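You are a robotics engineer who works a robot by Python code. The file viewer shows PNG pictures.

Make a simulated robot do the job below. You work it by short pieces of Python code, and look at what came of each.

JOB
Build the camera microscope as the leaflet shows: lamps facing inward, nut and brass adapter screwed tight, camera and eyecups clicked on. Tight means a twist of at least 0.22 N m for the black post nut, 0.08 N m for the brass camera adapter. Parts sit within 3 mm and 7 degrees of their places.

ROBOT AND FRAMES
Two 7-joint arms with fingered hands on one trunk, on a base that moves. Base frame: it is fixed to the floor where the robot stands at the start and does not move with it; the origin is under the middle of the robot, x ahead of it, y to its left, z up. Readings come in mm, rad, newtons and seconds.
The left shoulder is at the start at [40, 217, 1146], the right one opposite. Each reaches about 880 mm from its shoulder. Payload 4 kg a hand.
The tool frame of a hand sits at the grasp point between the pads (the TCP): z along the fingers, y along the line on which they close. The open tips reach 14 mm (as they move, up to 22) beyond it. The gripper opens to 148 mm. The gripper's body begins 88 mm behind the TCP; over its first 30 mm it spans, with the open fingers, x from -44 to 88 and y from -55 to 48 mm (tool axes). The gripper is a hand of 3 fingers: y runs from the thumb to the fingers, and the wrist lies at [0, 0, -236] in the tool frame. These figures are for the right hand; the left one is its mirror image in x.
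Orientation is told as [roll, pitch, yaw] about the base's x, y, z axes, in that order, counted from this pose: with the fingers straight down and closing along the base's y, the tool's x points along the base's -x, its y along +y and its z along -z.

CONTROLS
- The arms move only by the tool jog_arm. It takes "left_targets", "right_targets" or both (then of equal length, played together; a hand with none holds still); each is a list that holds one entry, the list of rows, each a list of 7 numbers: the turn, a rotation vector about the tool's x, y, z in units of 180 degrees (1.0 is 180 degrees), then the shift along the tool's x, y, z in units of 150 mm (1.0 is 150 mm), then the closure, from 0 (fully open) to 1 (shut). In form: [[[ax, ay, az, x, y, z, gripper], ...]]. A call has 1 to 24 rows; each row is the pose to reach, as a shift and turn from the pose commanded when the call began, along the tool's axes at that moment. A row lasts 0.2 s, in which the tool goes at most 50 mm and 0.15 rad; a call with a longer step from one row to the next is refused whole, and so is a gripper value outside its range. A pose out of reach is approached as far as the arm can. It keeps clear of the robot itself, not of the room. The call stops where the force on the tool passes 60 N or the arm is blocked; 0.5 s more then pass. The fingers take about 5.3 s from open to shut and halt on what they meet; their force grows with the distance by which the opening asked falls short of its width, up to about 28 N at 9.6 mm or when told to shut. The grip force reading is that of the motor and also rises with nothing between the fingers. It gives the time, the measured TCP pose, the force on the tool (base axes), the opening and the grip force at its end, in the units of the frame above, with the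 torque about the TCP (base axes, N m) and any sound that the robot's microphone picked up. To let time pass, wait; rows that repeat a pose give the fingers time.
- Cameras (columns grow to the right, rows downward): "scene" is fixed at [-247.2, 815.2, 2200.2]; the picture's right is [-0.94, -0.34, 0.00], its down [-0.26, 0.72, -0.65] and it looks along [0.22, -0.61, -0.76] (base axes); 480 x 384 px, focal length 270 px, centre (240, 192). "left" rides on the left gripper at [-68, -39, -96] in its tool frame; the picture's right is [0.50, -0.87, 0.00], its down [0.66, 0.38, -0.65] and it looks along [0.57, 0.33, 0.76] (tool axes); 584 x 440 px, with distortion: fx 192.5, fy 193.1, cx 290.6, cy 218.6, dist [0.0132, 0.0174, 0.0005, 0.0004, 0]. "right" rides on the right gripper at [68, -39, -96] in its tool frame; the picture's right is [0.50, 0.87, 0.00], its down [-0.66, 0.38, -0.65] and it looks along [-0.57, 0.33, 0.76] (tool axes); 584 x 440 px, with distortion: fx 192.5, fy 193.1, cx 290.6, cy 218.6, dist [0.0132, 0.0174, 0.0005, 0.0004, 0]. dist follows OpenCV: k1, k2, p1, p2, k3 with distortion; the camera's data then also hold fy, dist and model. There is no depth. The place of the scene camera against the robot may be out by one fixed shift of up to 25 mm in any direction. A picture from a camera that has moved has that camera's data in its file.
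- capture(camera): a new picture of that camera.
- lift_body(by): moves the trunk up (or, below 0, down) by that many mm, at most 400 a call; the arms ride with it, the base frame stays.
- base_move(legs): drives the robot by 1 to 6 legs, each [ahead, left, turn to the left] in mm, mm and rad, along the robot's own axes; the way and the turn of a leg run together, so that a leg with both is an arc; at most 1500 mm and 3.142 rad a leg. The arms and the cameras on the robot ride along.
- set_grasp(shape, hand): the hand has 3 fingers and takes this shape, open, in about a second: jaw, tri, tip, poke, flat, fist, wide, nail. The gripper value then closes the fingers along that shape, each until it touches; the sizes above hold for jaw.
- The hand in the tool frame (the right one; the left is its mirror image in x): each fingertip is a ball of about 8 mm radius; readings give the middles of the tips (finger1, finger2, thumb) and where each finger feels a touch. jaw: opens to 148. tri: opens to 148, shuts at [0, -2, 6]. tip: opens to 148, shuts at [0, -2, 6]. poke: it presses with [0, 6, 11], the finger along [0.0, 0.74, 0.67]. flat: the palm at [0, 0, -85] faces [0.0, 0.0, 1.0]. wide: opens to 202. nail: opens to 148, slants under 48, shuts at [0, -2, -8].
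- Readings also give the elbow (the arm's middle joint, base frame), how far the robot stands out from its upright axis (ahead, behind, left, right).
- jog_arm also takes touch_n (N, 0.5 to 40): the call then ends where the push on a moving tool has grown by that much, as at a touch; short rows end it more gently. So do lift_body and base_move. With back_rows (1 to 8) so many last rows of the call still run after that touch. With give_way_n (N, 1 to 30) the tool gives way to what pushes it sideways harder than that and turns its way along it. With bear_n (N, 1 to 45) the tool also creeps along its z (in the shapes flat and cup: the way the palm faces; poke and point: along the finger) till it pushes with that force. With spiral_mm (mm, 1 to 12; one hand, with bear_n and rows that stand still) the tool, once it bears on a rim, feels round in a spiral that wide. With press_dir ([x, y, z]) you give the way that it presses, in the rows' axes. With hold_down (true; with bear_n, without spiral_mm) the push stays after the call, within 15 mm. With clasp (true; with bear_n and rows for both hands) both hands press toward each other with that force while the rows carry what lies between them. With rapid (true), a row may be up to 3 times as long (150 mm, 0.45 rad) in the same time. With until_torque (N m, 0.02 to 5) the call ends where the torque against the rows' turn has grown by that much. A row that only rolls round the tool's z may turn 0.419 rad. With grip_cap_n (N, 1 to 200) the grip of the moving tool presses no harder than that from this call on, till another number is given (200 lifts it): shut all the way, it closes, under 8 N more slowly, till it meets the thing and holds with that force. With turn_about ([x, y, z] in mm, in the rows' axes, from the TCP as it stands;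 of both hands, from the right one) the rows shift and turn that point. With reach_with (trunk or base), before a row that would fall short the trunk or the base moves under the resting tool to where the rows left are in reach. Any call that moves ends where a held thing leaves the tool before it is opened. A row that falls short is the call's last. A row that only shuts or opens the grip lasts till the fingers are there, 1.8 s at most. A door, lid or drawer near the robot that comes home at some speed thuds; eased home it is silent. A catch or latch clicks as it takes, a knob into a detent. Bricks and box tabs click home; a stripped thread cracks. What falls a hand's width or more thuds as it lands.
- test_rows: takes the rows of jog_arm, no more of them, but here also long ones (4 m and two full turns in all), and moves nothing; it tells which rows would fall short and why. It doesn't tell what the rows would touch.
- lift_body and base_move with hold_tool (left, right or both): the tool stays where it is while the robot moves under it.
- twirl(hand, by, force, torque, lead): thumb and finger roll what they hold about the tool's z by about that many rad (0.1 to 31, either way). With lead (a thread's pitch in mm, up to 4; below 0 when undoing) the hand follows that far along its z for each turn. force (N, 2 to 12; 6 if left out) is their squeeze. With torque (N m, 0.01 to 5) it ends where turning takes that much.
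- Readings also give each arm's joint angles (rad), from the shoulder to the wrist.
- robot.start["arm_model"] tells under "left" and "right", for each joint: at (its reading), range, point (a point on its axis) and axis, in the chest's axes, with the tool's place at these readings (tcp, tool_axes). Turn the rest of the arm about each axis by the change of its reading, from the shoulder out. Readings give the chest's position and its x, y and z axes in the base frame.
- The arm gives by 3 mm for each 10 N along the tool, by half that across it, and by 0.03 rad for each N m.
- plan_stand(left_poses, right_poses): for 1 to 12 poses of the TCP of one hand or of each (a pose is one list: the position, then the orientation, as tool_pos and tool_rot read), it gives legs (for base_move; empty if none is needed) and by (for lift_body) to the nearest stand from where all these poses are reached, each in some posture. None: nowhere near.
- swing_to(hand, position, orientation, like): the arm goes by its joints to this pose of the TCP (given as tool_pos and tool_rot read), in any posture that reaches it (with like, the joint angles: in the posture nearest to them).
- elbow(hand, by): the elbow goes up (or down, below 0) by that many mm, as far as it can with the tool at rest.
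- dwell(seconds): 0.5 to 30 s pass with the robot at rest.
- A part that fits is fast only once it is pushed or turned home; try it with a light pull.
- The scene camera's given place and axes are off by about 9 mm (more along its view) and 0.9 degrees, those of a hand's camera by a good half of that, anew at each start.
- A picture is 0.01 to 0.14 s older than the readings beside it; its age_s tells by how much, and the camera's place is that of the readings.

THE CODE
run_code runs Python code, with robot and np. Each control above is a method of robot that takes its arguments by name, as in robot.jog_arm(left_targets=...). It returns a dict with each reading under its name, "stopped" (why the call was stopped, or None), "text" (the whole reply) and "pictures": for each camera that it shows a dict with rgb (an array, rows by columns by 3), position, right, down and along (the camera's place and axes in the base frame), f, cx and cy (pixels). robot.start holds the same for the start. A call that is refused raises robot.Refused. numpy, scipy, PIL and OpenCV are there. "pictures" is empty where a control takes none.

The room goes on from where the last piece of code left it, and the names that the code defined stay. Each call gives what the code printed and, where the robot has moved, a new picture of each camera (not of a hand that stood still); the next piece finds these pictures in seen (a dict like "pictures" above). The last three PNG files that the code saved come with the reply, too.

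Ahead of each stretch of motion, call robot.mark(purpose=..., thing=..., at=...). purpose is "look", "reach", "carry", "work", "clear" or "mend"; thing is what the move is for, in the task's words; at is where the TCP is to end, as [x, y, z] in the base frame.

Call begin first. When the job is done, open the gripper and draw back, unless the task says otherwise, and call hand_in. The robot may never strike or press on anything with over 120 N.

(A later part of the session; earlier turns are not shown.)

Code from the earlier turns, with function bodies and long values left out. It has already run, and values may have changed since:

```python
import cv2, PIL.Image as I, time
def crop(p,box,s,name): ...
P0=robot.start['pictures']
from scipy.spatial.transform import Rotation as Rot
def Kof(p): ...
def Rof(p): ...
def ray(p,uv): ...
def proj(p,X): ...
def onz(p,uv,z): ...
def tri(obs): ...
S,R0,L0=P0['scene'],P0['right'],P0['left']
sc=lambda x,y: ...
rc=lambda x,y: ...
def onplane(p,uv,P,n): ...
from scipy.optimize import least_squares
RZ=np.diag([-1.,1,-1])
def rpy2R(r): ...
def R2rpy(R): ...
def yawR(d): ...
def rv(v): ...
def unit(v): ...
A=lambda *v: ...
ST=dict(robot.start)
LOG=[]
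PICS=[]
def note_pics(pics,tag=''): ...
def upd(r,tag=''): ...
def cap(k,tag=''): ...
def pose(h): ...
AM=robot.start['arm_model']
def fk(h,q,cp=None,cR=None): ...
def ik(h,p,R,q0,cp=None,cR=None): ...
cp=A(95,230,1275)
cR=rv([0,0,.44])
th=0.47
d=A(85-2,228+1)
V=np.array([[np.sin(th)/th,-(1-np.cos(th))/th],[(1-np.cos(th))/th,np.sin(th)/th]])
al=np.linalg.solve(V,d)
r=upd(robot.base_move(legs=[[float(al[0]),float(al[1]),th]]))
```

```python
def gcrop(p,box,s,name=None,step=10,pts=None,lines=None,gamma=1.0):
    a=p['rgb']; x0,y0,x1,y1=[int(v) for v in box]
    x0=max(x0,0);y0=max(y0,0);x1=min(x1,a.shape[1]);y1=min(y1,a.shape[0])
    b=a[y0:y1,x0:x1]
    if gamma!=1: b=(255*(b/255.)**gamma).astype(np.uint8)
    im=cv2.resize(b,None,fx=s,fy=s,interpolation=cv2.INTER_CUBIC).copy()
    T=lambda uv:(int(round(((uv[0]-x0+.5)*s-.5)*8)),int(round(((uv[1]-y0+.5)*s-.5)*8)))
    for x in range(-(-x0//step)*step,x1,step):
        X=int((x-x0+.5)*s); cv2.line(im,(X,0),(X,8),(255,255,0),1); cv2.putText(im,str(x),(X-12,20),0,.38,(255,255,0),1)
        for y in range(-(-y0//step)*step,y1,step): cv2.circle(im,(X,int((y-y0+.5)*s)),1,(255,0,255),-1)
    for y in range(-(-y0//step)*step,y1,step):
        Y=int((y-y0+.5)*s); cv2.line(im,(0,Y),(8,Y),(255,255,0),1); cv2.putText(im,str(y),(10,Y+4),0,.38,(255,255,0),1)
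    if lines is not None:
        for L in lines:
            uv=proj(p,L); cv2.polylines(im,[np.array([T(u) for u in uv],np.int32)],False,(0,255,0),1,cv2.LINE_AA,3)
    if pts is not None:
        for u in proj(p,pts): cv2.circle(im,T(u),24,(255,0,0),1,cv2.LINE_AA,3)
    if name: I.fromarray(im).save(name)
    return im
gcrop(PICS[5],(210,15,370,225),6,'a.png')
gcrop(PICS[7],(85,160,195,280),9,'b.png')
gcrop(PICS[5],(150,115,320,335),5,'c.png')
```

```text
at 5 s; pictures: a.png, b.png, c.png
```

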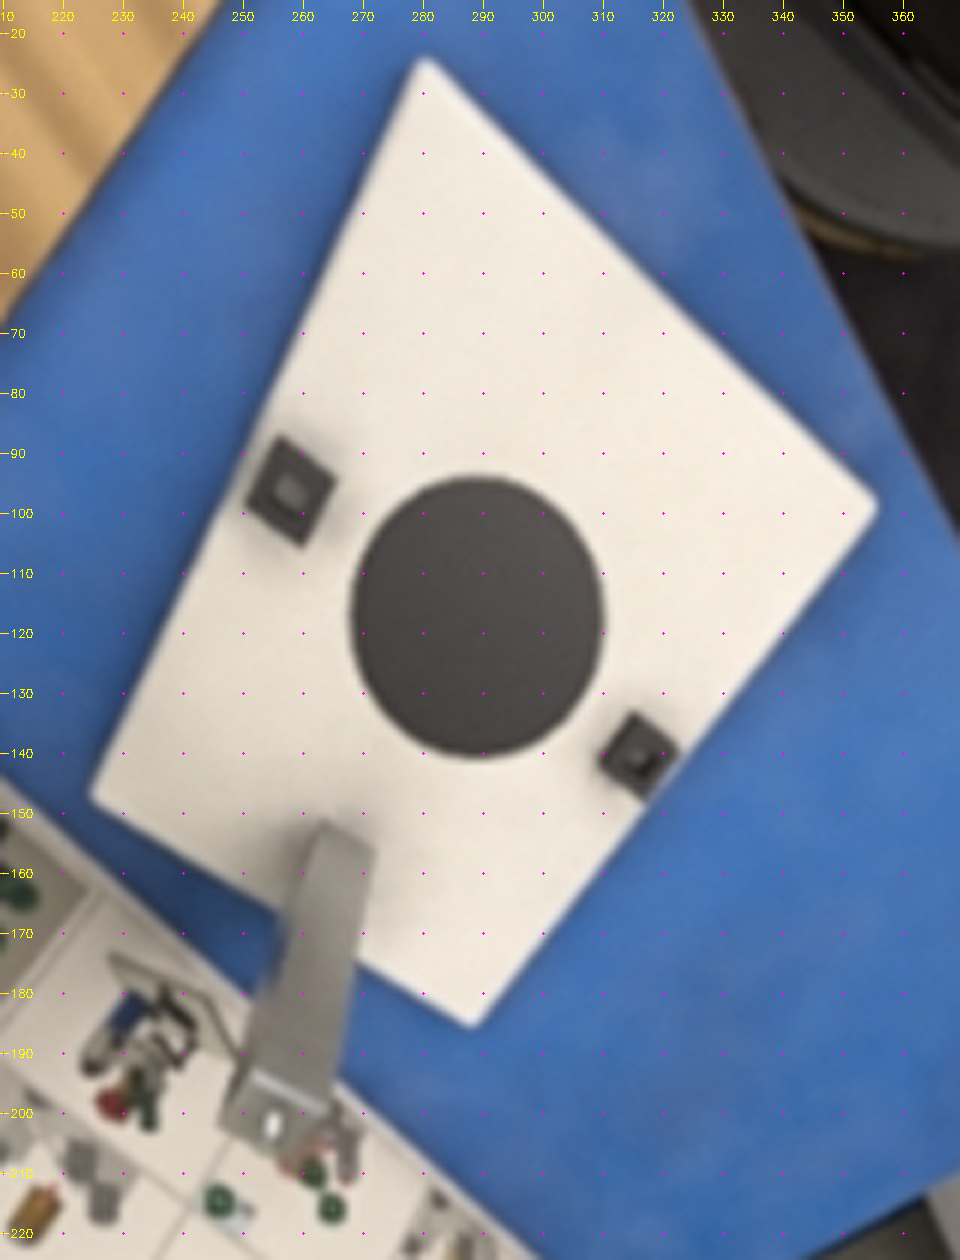

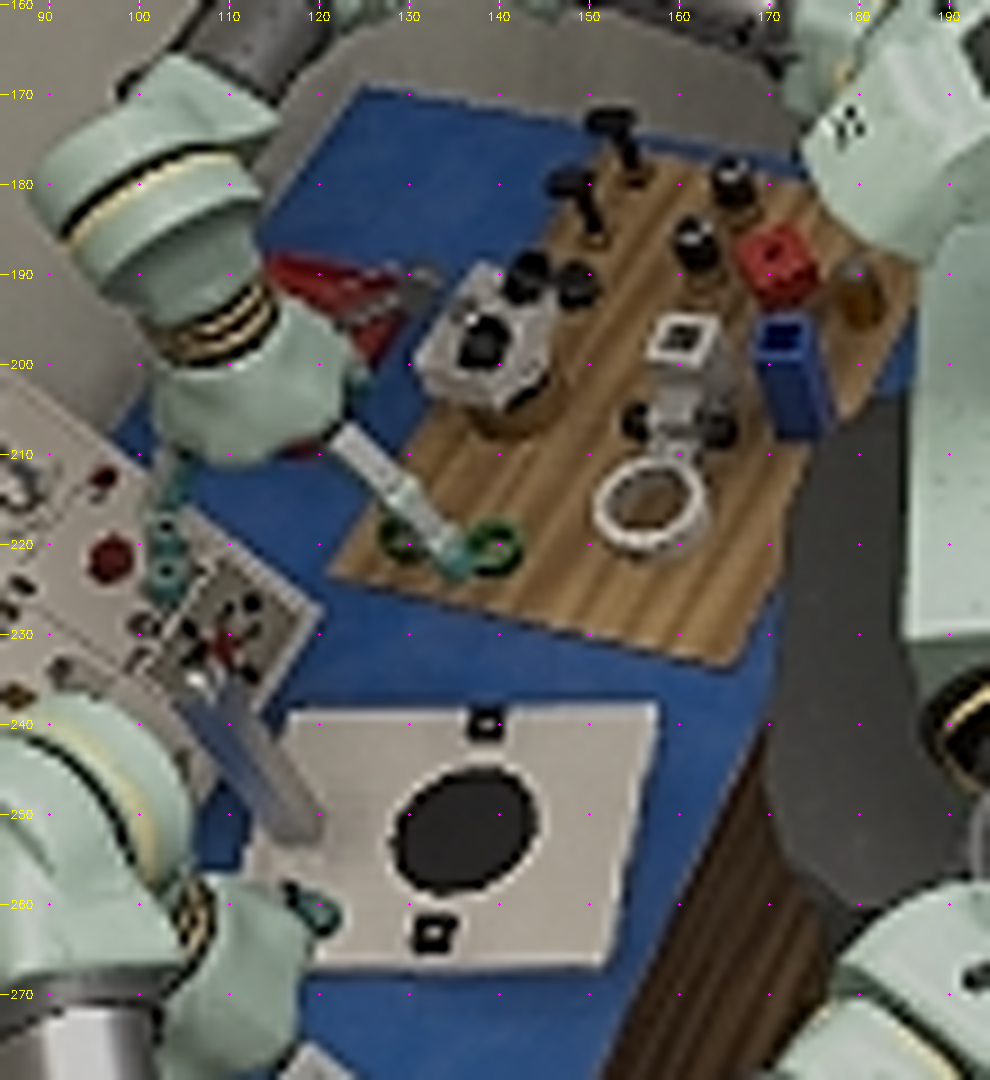

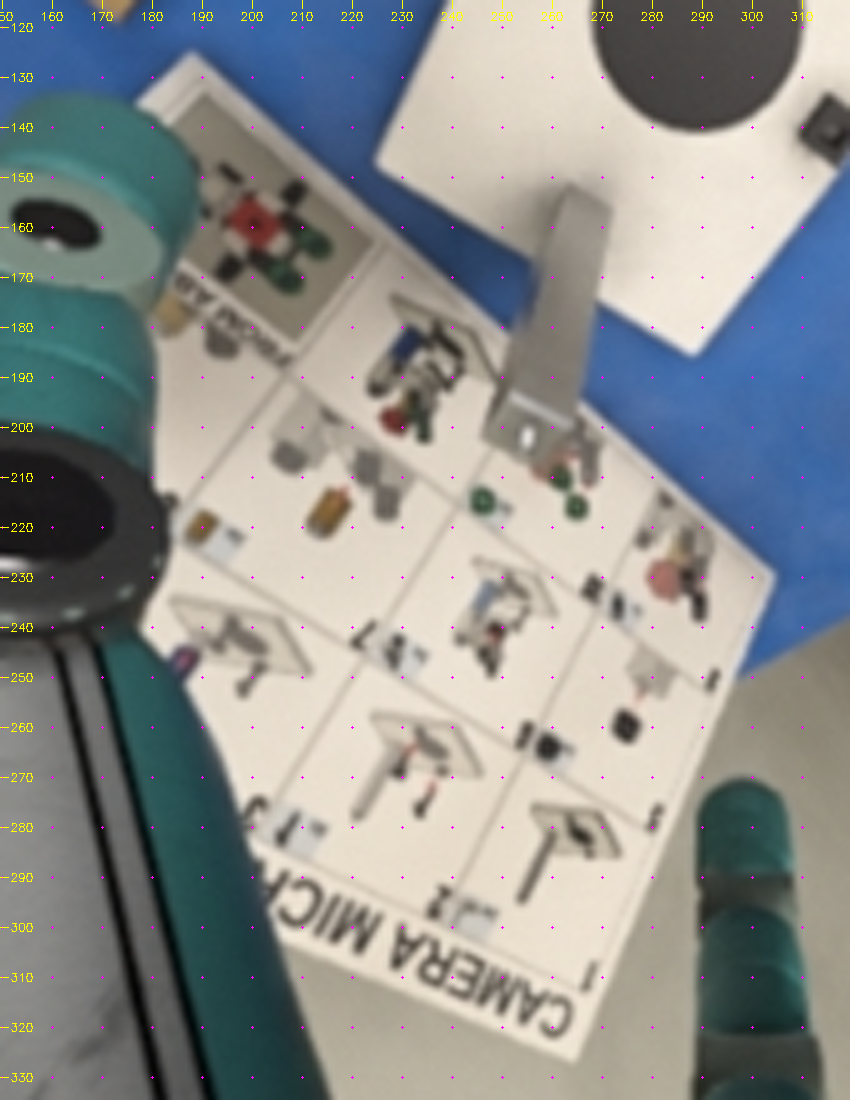

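```python
CAM0={'left':(A(-68,-39,-96),np.array([[.5,-.866,0],[.656,.379,-.653],[.566,.327,.757]]).T),'right':(A(68,-39,-96),np.array([[.5,.866,0],[-.656,.379,-.653],[-.566,.327,.757]]).T)}
for p in PICS:
    if p['cam']!='scene':
        print(p['i'],p['cam'],p['tR'].T@(p['position']-p['tp']),(p['tR'].T@Rof(p)).T.ravel())
for h in CAM0:
    u,s,vt=np.linalg.svd(CAM0[h][1]); CAM0[h]=(CAM0[h][0],u@vt)
def lookpose(h,c,tgt,above=20,roll=0):
    c=A(c); l=unit(A(tgt)-c); up=unit(A(0,0,1)-l*l[2]); up=rv(l*np.radians(roll))@up
    a=np.radians(above); al=l*np.cos(a)+up*np.sin(a); dn=up*np.cos(a)-l*np.sin(a)
    Rc=np.array([np.cross(dn,al),dn,al]).T; R=Rc@CAM0[h][1].T
    return c-R@CAM0[h][0],R
CMD={h:[*pose(h),0.0] for h in ('left','right')}
def dense(h,wps,blend=40):
    # wps: list of (p,R,g); returns a dense, corner-rounded path
    p0,R0_,g0=CMD[h]; P=[];Q=[];G=[]
    for w in wps:
        p1=A(w[0]) if w[0] is not None else p0; R1=w[1] if len(w)>1 and w[1] is not None else R0_; g1=w[2] if len(w)>2 and w[2] is not None else g0
        r=Rot.from_matrix(R1@R0_.T).as_rotvec(); n=max(2,int(np.ceil(max(np.linalg.norm(p1-p0),np.linalg.norm(r)*333))))
        for s in np.arange(1,n+1)/n: P.append(p0+(p1-p0)*s); Q.append(rv(r*s)@R0_); G.append(g0+(g1-g0)*s)
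        p0,R0_,g0=p1,R1,g1
    P=np.array([CMD[h][0]]+P); Q=[CMD[h][1]]+Q; G=[CMD[h][2]]+G
    if blend and len(wps)>1:
        P2=P.copy()
        for i in range(len(P)):
            k=min(blend,i,len(P)-1-i); P2[i]=P[i-k:i+k+1].mean(0)
        P=P2
    return P,Q,G
def sample(D,n,ease=True):
    P,Q,G=D; w=np.ones(n)
    if ease and n>=4: w[0]=w[-1]=.55
    s=np.cumsum(w)/w.sum()*(len(P)-1); out=[]
    for x in s:
        i=min(int(x),len(P)-2); f=x-i
        out.append((P[i]*(1-f)+P[i+1]*f, rv(Rot.from_matrix(Q[i+1]@Q[i].T).as_rotvec()*f)@Q[i], G[i]*(1-f)+G[i+1]*f))
    return out
def torows(h,seq):
    p0,R0_,_=CMD[h]; rows=[]; prev=np.zeros(3)
    for p,R,g in seq:
        r=Rot.from_matrix(R0_.T@R).as_rotvec()
        if np.linalg.norm(r-prev)>3.2: r=r-2*np.pi*unit(r)
        prev=r
        rows.append([float(x) for x in (*(r/np.pi),*(R0_.T@(p-p0)/150),np.clip(g,0,1))])
    return rows
def brief(r,hs):
    print('t',r['t'],'stopped:',r['stopped'])
    for h in hs: print(h,r[h+'_tool_pos'],np.degrees(r[h+'_tool_rot']).round(1),'F',r[h+'_ft_force'],'T',r[h+'_torque'],'w',r[h+'_grip_width'],'gf',r[h+'_finger_force'],r[h+'_fingertips'])
    for k,v in r.items():
        if k not in robot.start and k!='pictures': print('  ',k,':',v)
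def run(seqs,quiet=False,**kw):
    hs=list(seqs); n=len(seqs[hs[0]])
    for i in range(0,n,24):
        r=upd(robot.jog_arm(**{h+'_targets':[torows(h,seqs[h][i:i+24])] for h in hs},**kw))
        for h in hs:
            last=seqs[h][i:i+24][-1]; p,R=pose(h)
            if r['stopped'] or any(k in kw for k in('bear_n','give_way_n')) or np.linalg.norm(p-last[0])>8: CMD[h]=[p,R,last[2]]
            else: CMD[h]=list(last)
        if r['stopped']: break
    if not quiet: brief(r,hs)
    return r
def plan(left=None,right=None,step=42,n=None,blend=40):
    Ds={h:dense(h,w,blend) for h,w in (('left',left),('right',right)) if w}
    L=max(len(D[0]) for D in Ds.values())
    if n is None:
        n=int(np.ceil(L/step)); n=n+1 if n>=4 else n
    return {h:sample(D,n) for h,D in Ds.items()}
def go(left=None,right=None,step=42,n=None,blend=40,quiet=False,**kw):
    return run(plan(left,right,step,n,blend),quiet,**kw)
def test(left=None,right=None,n=12):
    s=plan(left,right,n=n)
    print(robot.test_rows(**{h+'_targets':[torows(h,s[h])] for h in s})['text'])
def handpts(h,p,R,r=82):
    sx=1 if h=='right' else -1
    T=np.array([[.866*r,.5*r,6],[-.866*r,.5*r,6],[0,-r,6],[68*sx,-39,-96],[0,0,-236]]); return p+T@R.T
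pL,RL=lookpose('left',(605,475,1110),(790,430,935),above=18)
print(pL,np.degrees(R2rpy(RL))); H_=handpts('left',pL,RL); print(H_, (H_-A(790,437,935))@unit([-.86,-.1,.5]))
mid=(A(500,540,1170),yawR(110))
test(left=[mid,(pL,RL)],right=[((600,100,1130),yawR(60)),((715,-106,1010),yawR(98))])
print(ik('left',pL,RL,ST['left_joint angles']))
print(tri([(PICS[5],(254.7,202.5)),(PICS[3],(413.5,298))]))
```

```text
1 right [ 67.519 -37.835 -94.333] [ 0.501  0.866 -0.002 -0.656  0.378 -0.653 -0.565  0.328  0.757]
2 left [-66.708 -39.392 -95.955] [ 0.5   -0.866  0.002  0.656  0.377 -0.654  0.566  0.328  0.757]
3 right [ 66.817 -36.233 -96.3  ] [ 0.501  0.865  0.002 -0.654  0.38  -0.654 -0.567  0.326  0.757]
4 left [-67.113 -39.593 -96.69 ] [ 0.499 -0.866 -0.001  0.657  0.379 -0.652  0.565  0.325  0.758]
5 right [ 67.048 -37.743 -96.299] [ 0.499  0.867 -0.    -0.655  0.377 -0.655 -0.567  0.327  0.756]
6 left [-67.899 -37.957 -95.092] [ 0.5   -0.866  0.001  0.655  0.377 -0.655  0.567  0.328  0.756]
[ 713.168  448.933 1055.4  ] [  12.913   21.153 -161.241]
[[ 788.027  430.736 1084.116]
 [ 662.609  388.141 1032.865]
 [ 696.156  526.149 1032.855]
 [ 605.     475.    1110.   ]
 [ 617.608  472.177 1269.931]] [ 76.896 163.408 120.743 242.849 312.268]
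every row is in reach
left fingertips at the last pose, as now bent (base frame): [[662.0, 390.0, 1033.0], [787.0, 432.0, 1084.0], [695.0, 528.0, 1033.0]]
right fingertips at the last pose, as now bent (base frame): [[684.0, -182.0, 1005.0], [664.0, -42.0, 1005.0], [796.0, -95.0, 1005.0]]
(array([ 1.55 ,  0.023, -1.507,  0.997, -2.147,  1.419,  1.98 ]), np.float64(0.048583051237375996))
(array([638.427, 393.586, 982.521]), [4.9, 4.9])
at 5 s; pictures: scene
```

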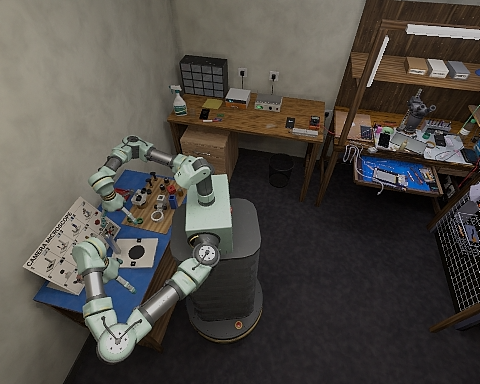

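```python
print(onz(PICS[5],(263.5,151),812),onz(PICS[5],(272,156),812),[onz(PICS[5],(254.7,202.5),z) for z in (1000,1020,1040)])
pL,RL=lookpose('left',(600,500,1130),(790,435,935),above=18)
print(handpts('left',pL,RL))
robot.mark(purpose='look',thing='leaflet (left hand), lamps on the way in (right hand)',at=[float(x) for x in pL])
r=go(left=[(A(480,560,1180),yawR(110)),(pL,RL)],right=[((620,90,1135),yawR(62),0.15),((715,-106,1010),yawR(98),0.3)],step=36)
cap('left','leaflet'); cap('right','over lamps')
im=crop(PICS[-2],(90,0,500,300),3,'a.png'); I.fromarray(im[::-1,::-1]).save('a.png')
gcrop(PICS[-1],(150,0,450,260),4,'b.png',step=20)
```

```text
[623.65  377.316 812.   ] [614.702 397.186 812.   ] [array([ 622.574,  385.507, 1000.   ]), array([ 610.734,  375.933, 1020.   ]), array([ 598.893,  366.359, 1040.   ])]
[[ 777.508  439.536 1098.962]
 [ 647.447  408.958 1050.796]
 [ 693.399  543.346 1050.787]
 [ 600.     500.    1130.   ]
 [ 616.444  494.625 1289.517]]
t 12.7 stopped: None
left [703.2, 467.3, 1072.8] [  11.9   19.8 -166.8] F [0.0, -0.7, 0.0] T [-0.01, -0.02, -0.01] w 147.9 gf 0.1 [[-70.7, 41.0, 5.9], [71.3, 42.1, 5.5], [-0.1, -82.4, 6.9]]
right [714.9, -106.6, 1011.1] [-0.2 -0.2 97.9] F [1.4, -1.0, -0.1] T [-0.02, 0.01, 0.0] w 102.8 gf 0.0 [[51.5, 30.2, 5.9], [-51.7, 30.5, 6.1], [-0.2, -60.9, 6.0]]
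   left joints allow a turn about the tool's z of : [4.887, -1.396]
   right joints allow a turn about the tool's z of : [3.142, -2.793]
pic 8 left leaflet
pic 9 right over lamps
at 13 s; pictures: scene, right, left, a.png, b.png
```

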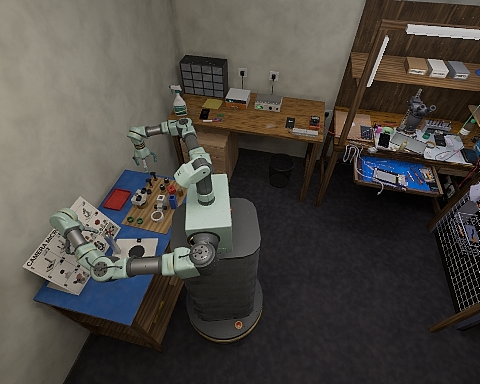

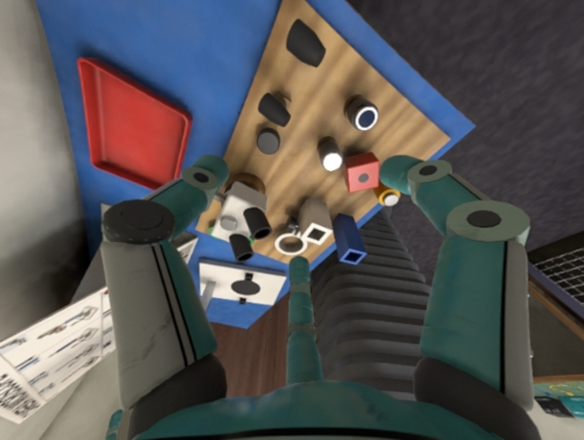

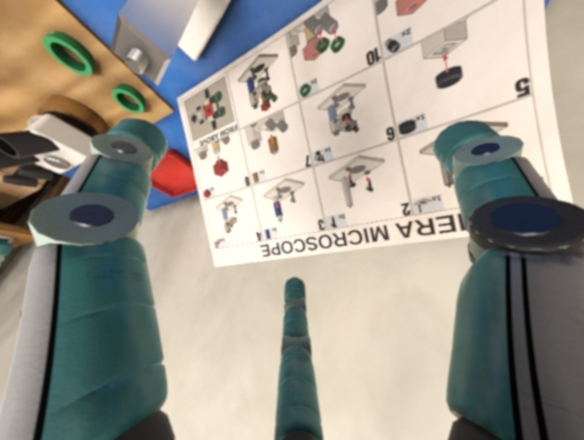

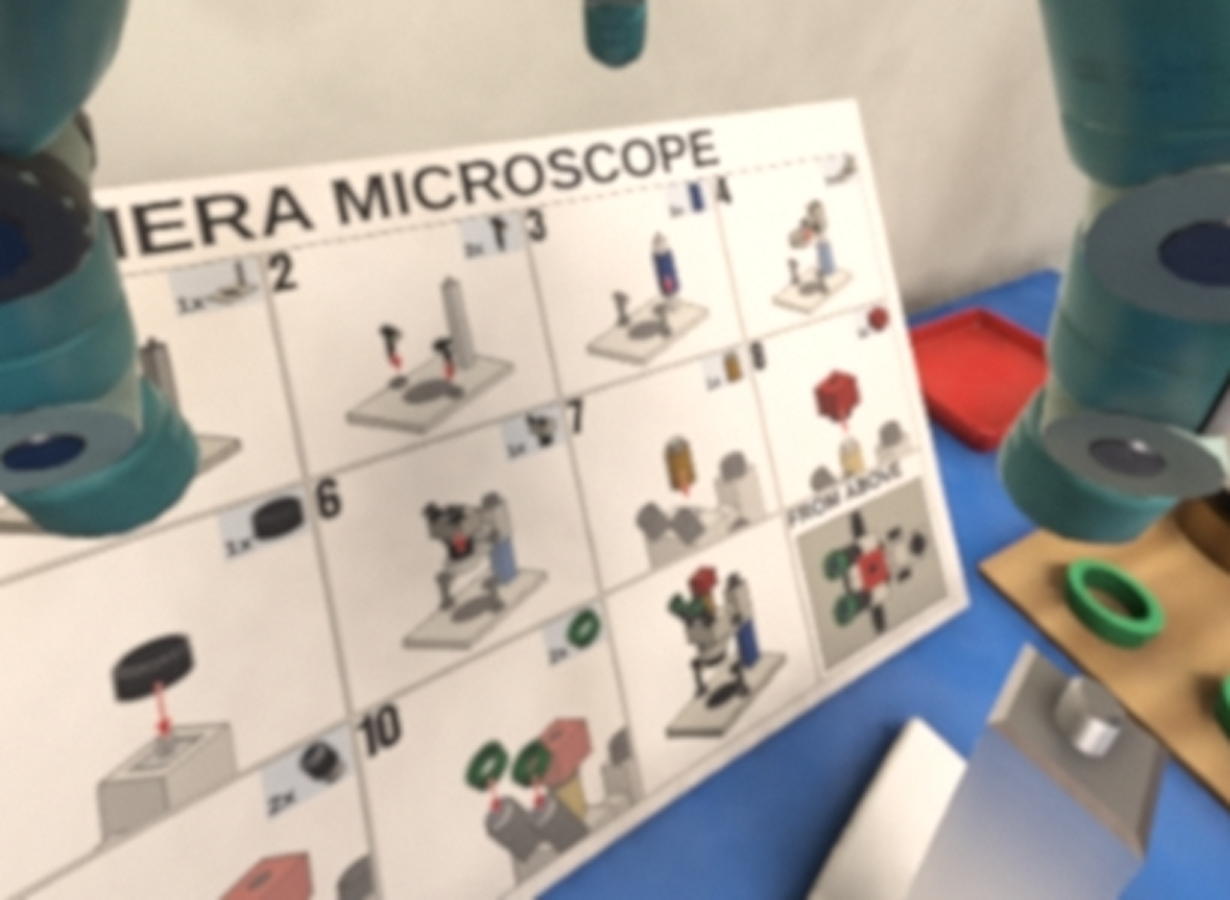

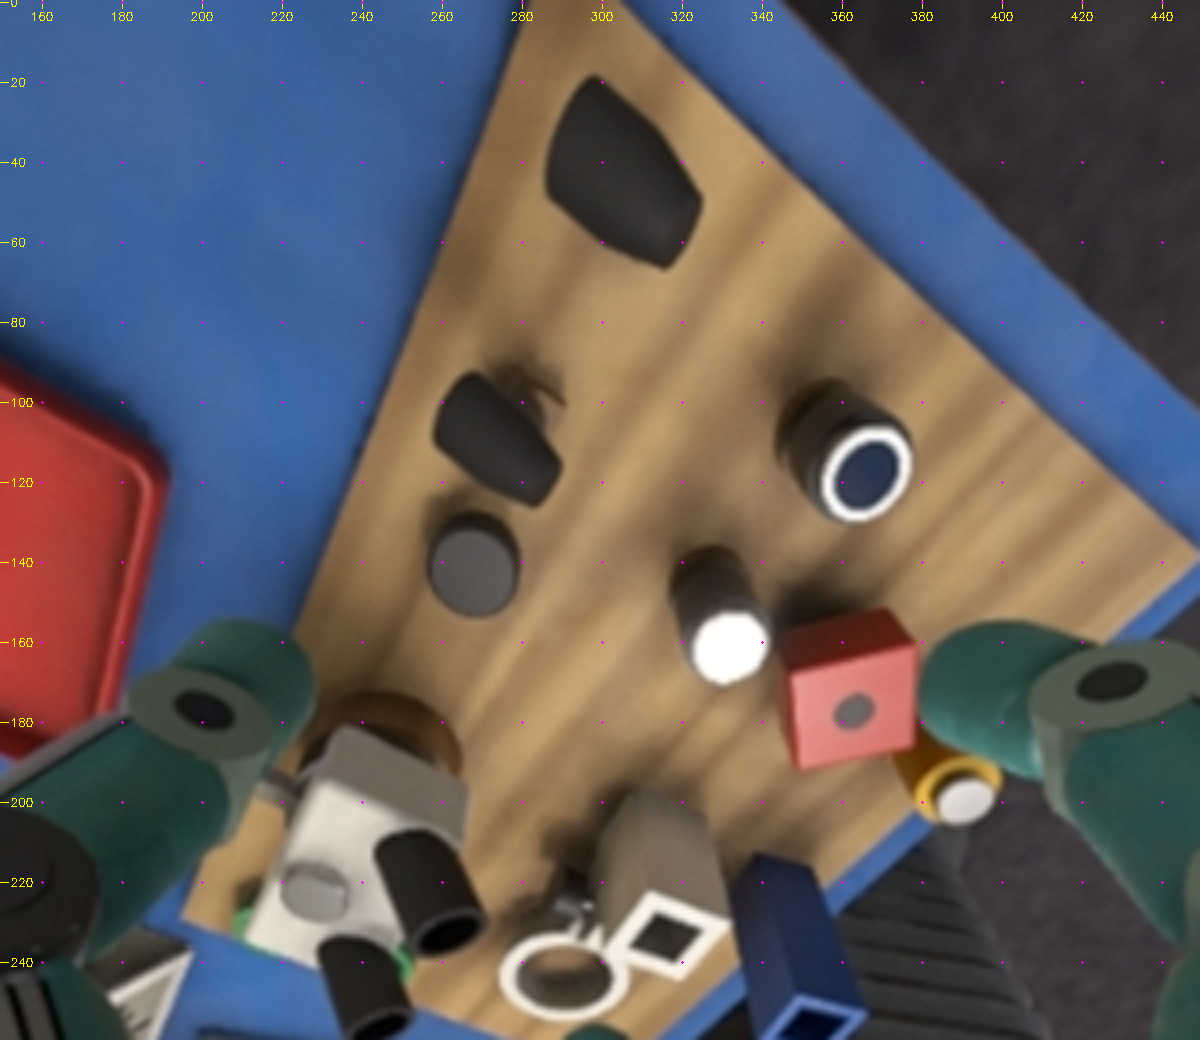

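```python
p=PICS[8]
c1,e1=tri([(p,(177,98)),(PICS[5],(188,125)),(PICS[3],(334,244))]); c2,e2=tri([(p,(214,266.5)),(PICS[5],(58,244)),(PICS[3],(323,343))]); print(c1,e1,c2,e2)
ex=unit([np.sin(np.radians(7.8)),-np.cos(np.radians(7.8)),0]); ey=unit(c1-c2)
def rectify(p,O,ex,ey,W,H,s,gamma=1):
    u,v=np.meshgrid(np.arange(int(W*s))/s,np.arange(int(H*s))/s)
    X=A(O)+u.reshape(-1,1)*A(ex)+v.reshape(-1,1)*A(ey)
    m=fproj(p,X).reshape(*u.shape,2).astype(np.float32)
    im=cv2.remap(p['rgb'],m[...,0],m[...,1],cv2.INTER_CUBIC)
    return (255*(im/255.)**gamma).astype(np.uint8)
def cproj(p,c):
    x=c[:,0]/c[:,2]; y=c[:,1]/c[:,2]; k1,k2,p1,p2,k3=p.get('dist',np.zeros(5)); r=x*x+y*y; d=1+k1*r+k2*r*r
    return np.c_[p['f']*(x*d+2*p1*x*y+p2*(r+2*x*x))+p['cx'],p.get('fy',p['f'])*(y*d+p1*(r+2*y*y)+2*p2*x*y)+p['cy']]
def fproj(p,X): return cproj(p,(np.atleast_2d(np.array(X,float))-p['position'])@Rof(p))
proj=fproj
I.fromarray(rectify(p,c2-420*ex,ex,ey,420,297,3.5)).save('a.png')
I.fromarray(np.hstack([gcrop(PICS[1],(175,215,245,275),8,gamma=.6),gcrop(PICS[3],(190,180,260,240),8,gamma=.6)])).save('b.png')
gcrop(PICS[9],(240,5,340,160),6,'c.png',gamma=.5)
```

```text
[736.073 246.252 789.228] [3.4, 4.3, 1.2] [ 878.967  263.117 1049.865] [6.4, 5.5, 2.7]
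at 13 s; pictures: a.png, b.png, c.png
```

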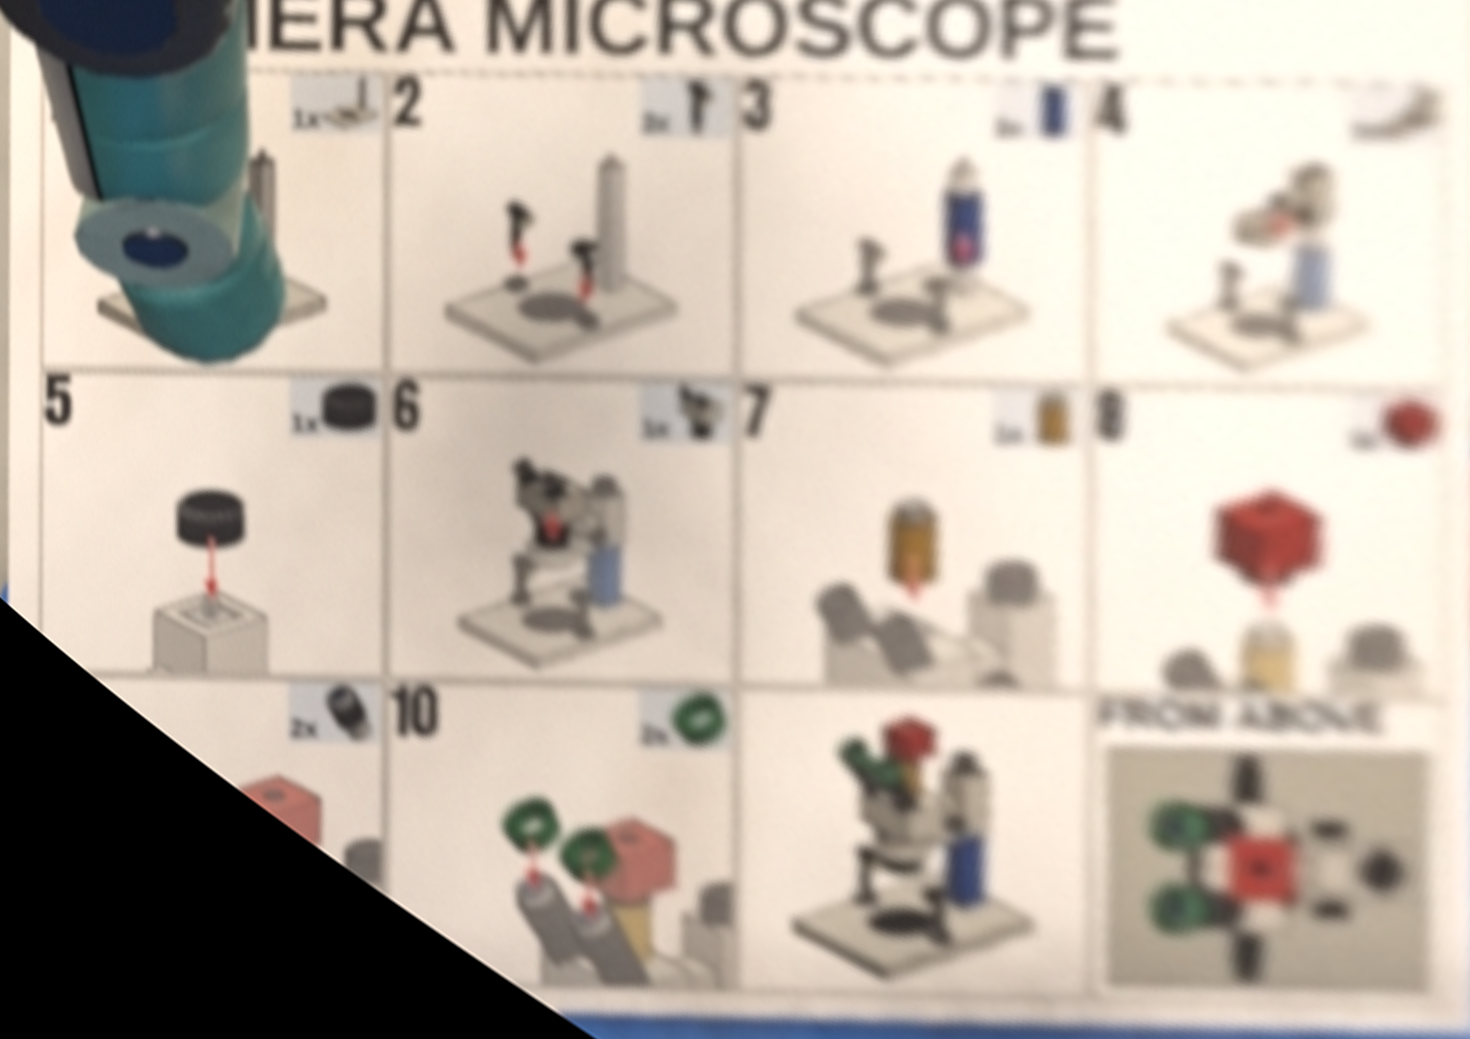

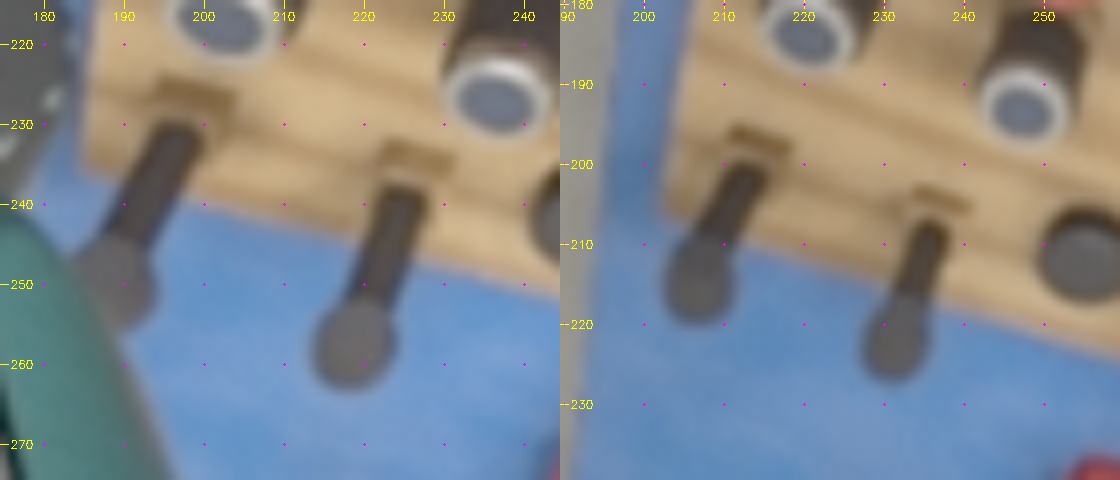

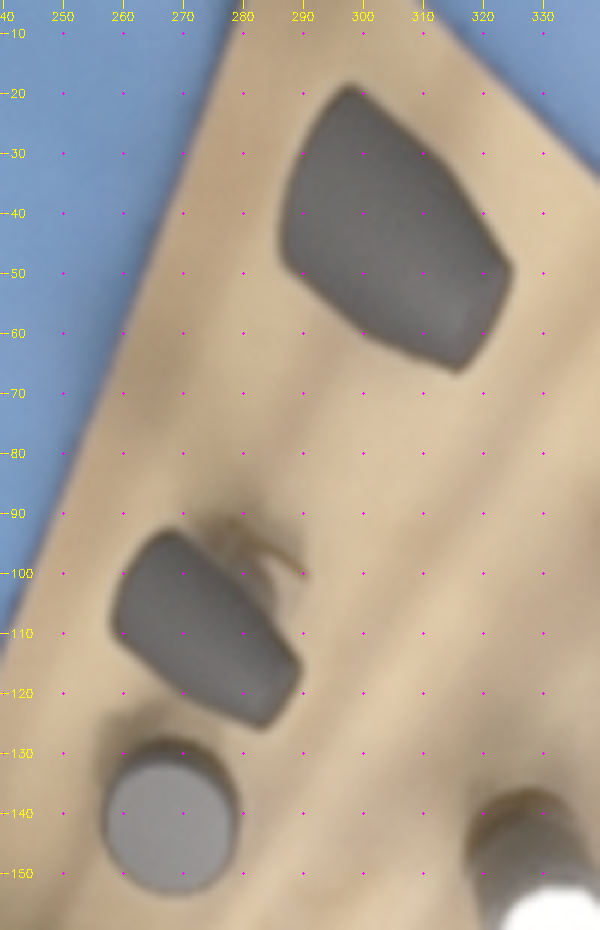

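```python
from scipy.ndimage import map_coordinates
from scipy.spatial import ConvexHull
PAR={}; 
for k in ('left','right','scene'): PAR['cam_'+k]=np.zeros(6)
def cp_(i,P=None):
    P=PAR if P is None else P
    p=PICS[i]; q=dict(p); 
    if 'R0' not in p: p['R0']=Rof(p)
    c=P['cam_'+p['cam']]; d=P.get('pic%d'%i,np.zeros(6)); c=c+d
    R=p['R0']@rv(c[3:]/1000); q['position']=p['position']+p['R0']@c[:3]; q['R']=R
    q['right'],q['down'],q['along']=R.T; return q
def Rof(p):
    if 'R' in p: return p['R']
    u,s,vt=np.linalg.svd(np.array([p['right'],p['down'],p['along']],float).T); return u@vt
C=cp_
def Rz(d): return rv([0,0,np.radians(d)])
def rect(c,a,b,yaw): 
    return A(c)+np.array([[-a/2,-b/2,0],[a/2,-b/2,0],[a/2,b/2,0],[-a/2,b/2,0],[-a/2,-b/2,0]])@Rz(yaw).T
def circ(c,r,ax=(0,0,1),n=36):
    ax=unit(ax); u=unit(np.cross(ax,[0.1,1,0.01])); v=np.cross(ax,u); t=np.linspace(0,2*np.pi,n+1)
    return A(c)+r*(np.outer(np.cos(t),u)+np.outer(np.sin(t),v))
def subdiv(L,n=8):
    return np.vstack([L[i]+np.outer(np.arange(n)/n,L[i+1]-L[i]) for i in range(len(L)-1)]+[L[-1:]])
def contour(ob,P):
    q=cp_(ob['i'],P); X=ob['f'](P)
    if ob.get('tool'): X=ob['tool'](X,P)
    uv=fproj(q,X)
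    if ob.get('hull'):
        v=ConvexHull(uv).vertices; uv=uv[np.r_[v,v[0]]]
    return uv
def measure(ob,rng=3,ds=2.0,thr=6):
    uv=contour(ob,PAR); img=PICS[ob['i']]['rgb'].astype(float); Hh,Ww=img.shape[:2]
    rng=min(rng,ob.get('rng',99)); ds=ob.get('ds',ds); thr=ob.get('thr',thr)
    seg=np.diff(uv,axis=0); l=np.linalg.norm(seg,axis=1); cs=np.r_[0,np.cumsum(l)]; out=[]
    tg=seg/np.maximum(l,1e-9)[:,None]
    ang=np.abs(np.arcsin(np.clip(tg[:,0]*np.roll(tg,1,0)[:,1]-tg[:,1]*np.roll(tg,1,0)[:,0],-1,1))); corners=uv[:-1][ang>.6]
    t=np.arange(-rng-2,rng+2.01,.25)
    for s in np.arange(ds/2,min(cs[-1],6000),ds):
        j=np.searchsorted(cs,s)-1; x=uv[j]+tg[j]*(s-cs[j]); nn=A(tg[j][1],-tg[j][0])
        if not(3<x[0]<Ww-4 and 3<x[1]<Hh-4): continue
        if len(corners) and np.min(np.linalg.norm(corners-x,axis=1))<1.5: continue
        if 'keep' in ob and not ob['keep'](*x): continue
        S_=x+np.outer(t,nn); v=np.stack([map_coordinates(img[...,c],[S_[:,1],S_[:,0]],order=1,mode='nearest') for c in range(3)],1)
        g=np.linalg.norm(v[6:]-v[:-6],axis=1)/1.5; tt=t[3:-3]
        cand=[k for k in range(4,len(g)-4) if g[k]>=g[k-1] and g[k]>g[k+1] and g[k]>thr and abs(tt[k])<=rng]
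        if 'col' in ob:
            cand=[k for k in cand if ob['col'](v[max(k+3-7,0)],v[min(k+3+7,len(v)-1)]) or ob['col'](v[min(k+3+7,len(v)-1)],v[max(k+3-7,0)])]
        if not cand: continue
        k=max(cand,key=lambda k:g[k]*np.exp(-.5*(tt[k]/rng)**2)); w=np.clip(g[k-4:k+5]-.7*g[k],0,None)
        out.append(x+nn*(w@tt[k-4:k+5])/w.sum())
    ob['m']=np.array(out).reshape(-1,2)
def sdist(uv,m):
    a=uv[:-1]; d=np.diff(uv,axis=0); l2=np.maximum((d*d).sum(1),1e-12)
    w=m[:,None]-a[None]; s=np.clip((w*d).sum(2)/l2,0,1); e=w-s[...,None]*d; D=np.linalg.norm(e,axis=2); j=D.argmin(1); k=np.arange(len(m))
    return D[k,j]*np.sign(e[k,j,0]*d[j,1]-e[k,j,1]*d[j,0])
def fit(obs,free,rngs=(4,2,1.5),pts=(),verbose=True,prior=None):
    # free: name -> sigma array (0 = fixed); prior centre = value at call unless cam/pic (zero) or given
    for k in free:
        if k not in PAR: PAR[k]=np.zeros(6)
    sg={k:np.broadcast_to(A(v),PAR[k].shape) for k,v in free.items()}
    pr={k:(np.zeros(6) if k[:4]=='cam_' or k[:3]=='pic' else PAR[k].copy()) for k in free}
    if prior: pr.update(prior)
    idx=[(k,j) for k in free for j in range(len(PAR[k])) if sg[k][j]>0]
    x0=np.array([pr[k][j] for k,j in idx]); s0=np.array([sg[k][j] for k,j in idx])
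    def mk(x):
        P={k:v.copy() for k,v in PAR.items()}
        for (k,j),v in zip(idx,x): P[k][j]=v
        return P
    rob=lambda r,c=.6: np.sign(r)*c*np.sqrt(np.log1p((r/c)**2))
    def res(x,c):
        P=mk(x); out=[(x-x0)/s0]
        for ob in obs:
            if len(ob['m']): out.append(rob(sdist(contour(ob,P),ob['m']),c)*ob.get('w',1)*min(1,np.sqrt(25/len(ob['m'])))/.4)
        for i,f,uv in pts: out.append((fproj(cp_(i,P),f(P))[0]-A(uv))/.6)
        return np.concatenate(out)
    for rg in rngs:
        for ob in obs: measure(ob,rg)
        s=least_squares(res,np.array([PAR[k][j] for k,j in idx]),args=(max(.5,rg/3),),method='lm',diff_step=None,max_nfev=25*(len(idx)+1)); PAR.update(mk(s.x))
    sd=np.sqrt(np.diag(np.linalg.inv(s.jac.T@s.jac)))
    if verbose:
        for k in free: print(k,PAR[k].round(1),'sd',np.array([sd[n] for n,(kk,j) in enumerate(idx) if kk==k]).round(1))
        print('rms',[(ob['i'],len(ob['m']),round(float(np.median(np.abs(sdist(contour(ob,PAR),ob['m'])))),2)) for ob in obs if len(ob['m'])])
        if pts: print('pts',[(i,(fproj(cp_(i),f(PAR))[0]-A(uv)).round(1).tolist()) for i,f,uv in pts])
def show(obs,i,box=None,s=None,name=None,gamma=1,pad=12,size=520):
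    os_=[o for o in obs if o['i']==i]; cs=[contour(o,PAR) for o in os_]
    Hh,Ww=PICS[i]['rgb'].shape[:2]
    if box is None:
        al=np.vstack(cs); box=(al[:,0].min()-pad,al[:,1].min()-pad,al[:,0].max()+pad,al[:,1].max()+pad)
    box=[int(max(box[0],0)),int(max(box[1],0)),int(min(box[2],Ww)),int(min(box[3],Hh))]
    if s is None: s=max(1,min(10,int(size/max(box[2]-box[0],box[3]-box[1]))))
    im=gcrop(PICS[i],box,s,step=10 if s>=5 else 20 if s>=2 else 50,gamma=gamma)
    T=lambda uv:np.round(((np.clip(uv,-3000,3000)-A(box[:2])+.5)*s-.5)*8).astype(np.int32)
    for o,c in zip(os_,cs):
        cv2.polylines(im,[T(c)],False,(0,255,0),1,cv2.LINE_AA,3)
        for u in T(o.get('m',np.zeros((0,2)))): cv2.circle(im,tuple(int(a) for a in u),10,(255,0,0),-1,cv2.LINE_AA,3)
    if name: I.fromarray(im).save(name)
    return im
def tile(ims,name,W=1500):
    rows=[];cur=[];w=0
    for im in ims:
        if cur and w+im.shape[1]>W: rows.append(cur);cur=[];w=0
        cur.append(im);w+=im.shape[1]+4
    rows.append(cur); Ht=sum(max(i.shape[0] for i in r)+4 for r in rows); Wt=max(sum(i.shape[1]+4 for i in r) for r in rows)
    o=np.zeros((Ht,Wt,3),np.uint8);y=0
    for r in rows:
        x=0
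        for im in r: o[y:y+im.shape[0],x:x+im.shape[1]]=im;x+=im.shape[1]+4
        y+=max(i.shape[0] for i in r)+4
    I.fromarray(o).save(name)
def showall(obs,name,**kw): tile([show(obs,i,**kw) for i in sorted({o['i'] for o in obs})],name)
PAR['plate']=A(556,347,808,23,230,170); PAR['disc']=A(-20,45); PAR['board']=A(620,10,796,7.8,290,390)
def MS(P,x,y,z):  # microscope frame: origin plate centre on its top
    pl=P['plate']; return pl[:3]+Rz(pl[3])@A(x,y,z)
f_plate=lambda P:subdiv(rect(P['plate'][:3],P['plate'][4],P['plate'][5],P['plate'][3]))
f_disc=lambda P:circ(MS(P,P['disc'][0],0,0.3),P['disc'][1])
f_board=lambda P:subdiv(rect(P['board'][:3],P['board'][4],P['board'][5],P['board'][3]),12)
white=lambda c:c.min()>165; blue=lambda c:c[2]>c[0]+25 and c[2]>c[1]+15; wood=lambda c:c[0]>c[2]+28 and c[1]>c[2]+12 and c[0]>100; dark=lambda c:c.max()<100
pc=lambda k:(lambda P:f_plate(P)[8*k]); bc=lambda k:(lambda P:f_board(P)[12*k])
r3=lambda x,y:(160+(x+.5)/4-.5,100+(y+.5)/4-.5)
pts=[(5,pc(0),(280,23)),(5,pc(1),(224,147.5)),(5,pc(2),(288.5,186)),(5,pc(3),(356.5,99)),(2,pc(0),(266.5,37)),(2,pc(3),(211.5,145)),(3,pc(1),r3(797,595)),(3,pc(2),r3(990,614)),(1,pc(1),rc(837,597)),
 (7,pc(0),(157.5,237.5)),(7,pc(1),(116.7,238.5)),(7,pc(3),(151.7,266.7)),(7,bc(3),(166,233.5)),(7,bc(2),(121,223)),
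 (1,bc(3),rc(982,284)),(1,bc(2),rc(688,578)),(1,bc(1),rc(101,428)),(3,bc(3),r3(902,293)),(3,bc(2),r3(666,581)),(3,bc(1),r3(171,427)),(2,bc(3),(305,34)),(5,bc(2),(174.5,120)),(8,bc(2),(173.5,110)),(9,bc(2),(194.5,229))]
fit([],{'plate':[30,30,30,10,20,20],'board':[30,30,30,10,30,30],'cam_left':[4,4,4,8,8,8],'cam_right':[4,4,4,8,8,8],'cam_scene':[15,15,20,15,15,15]},rngs=(1,),pts=pts)
OB=[]
for i in (1,2,3,4,5,7,9): OB+= [dict(i=i,f=f_plate,col=lambda a,b:a.min()>140 and not wood(a) and a.sum()-b.sum()>90 and (blue(b) or abs(b[0]-b[2])<25),ds=3),dict(i=i,f=f_disc,col=lambda a,b:a.min()>130 and b.max()<120)]
for i in (1,2,3,4,5,7,8,9): OB.append(dict(i=i,f=f_board,col=lambda a,b:wood(a) and blue(b),ds=3))
PS=[.6,.6,.6,1.5,1.5,1.5]
t0=time.time()
fit(OB,{'plate':[30,30,30,10,20,20],'disc':[10,10],'board':[30,30,30,10,30,30],'cam_left':[4,4,4,8,8,8],'cam_right':[4,4,4,8,8,8],'cam_scene':[15,15,20,15,15,15]})
print(time.time()-t0)
showall(OB,'a.png')
```

```text
plate [558.4 355.  801.   21.7 240.4 179.4] sd [1.1 1.1 3.6 0.2 1.6 1.3]
board [630.8  -9.2 791.6   6.9 299.1 419.2] sd [1.  1.1 2.9 0.2 1.3 1.4]
cam_left [-6.7 -1.8  5.3 -0.8  2.  -4.3] sd [2.4 2.9 2.6 6.4 5.3 5.6]
cam_right [-4.2 -0.1 -8.1  0.7 -5.4 -4.9] sd [2.1 2.6 2.4 3.9 3.4 2.3]
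cam_scene [  4.9   4.9  -0.2  -7.2  -5.1 -13.8] sd [11.9 12.7 15.   8.1  7.3  8.8]
rms []
pts [(5, [-0.1, 0.0]), (5, [0.3, -0.1]), (5, [-0.3, -0.1]), (5, [-0.0, -0.3]), (2, [-0.4, 0.0]), (2, [-0.1, 0.2]), (3, [-0.3, -0.3]), (3, [0.4, 0.3]), (1, [-0.3, 0.1]), (7, [0.4, 0.3]), (7, [0.1, -0.2]), (7, [0.3, -0.1]), (7, [-0.3, -0.1]), (7, [-0.4, 0.2]), (1, [0.1, -0.2]), (1, [-0.6, 0.7]), (1, [-0.2, 0.0]), (3, [0.0, 0.0]), (3, [0.1, -0.1]), (3, [0.1, 0.3]), (2, [-0.2, 0.0]), (5, [-0.5, -0.4]), (8, [0.6, -0.3]), (9, [1.0, 0.3])]
plate [558.3 355.2 804.8  21.8 239.1 179.7] sd [0.2 0.3 1.4 0.1 0.4 0.3]
disc [-14.1  44.5] sd [0.2 0.1]
board [630.4  -8.2 793.5   6.6 299.2 420. ] sd [0.2 0.2 1.3 0.1 0.4 0.5]
cam_left [ -3.7  -1.6   6.7   0.   -7.4 -12.2] sd [0.6 1.1 1.3 1.5 1.8 1.8]
cam_right [-7.7  2.6 -8.7  2.9  2.2 -4. ] sd [0.5 1.1 1.1 1.1 0.8 0.5]
cam_scene [  2.7   6.7   4.8  -4.4  -6.3 -17.8] sd [ 9.4 11.   7.1  5.7  5.6  5.1]
rms [(1, 48, 0.12), (1, 36, 0.33), (2, 130, 0.14), (2, 101, 0.15), (3, 60, 0.14), (3, 42, 0.16), (4, 104, 0.06), (4, 91, 0.09), (5, 129, 0.11), (5, 70, 0.12), (7, 25, 0.17), (7, 23, 0.11), (9, 66, 0.16), (9, 32, 0.15), (1, 166, 0.15), (3, 144, 0.25), (7, 19, 0.13), (8, 12, 0.08), (9, 166, 0.07)]
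6.450362205505371
at 13 s; pictures: a.png
```

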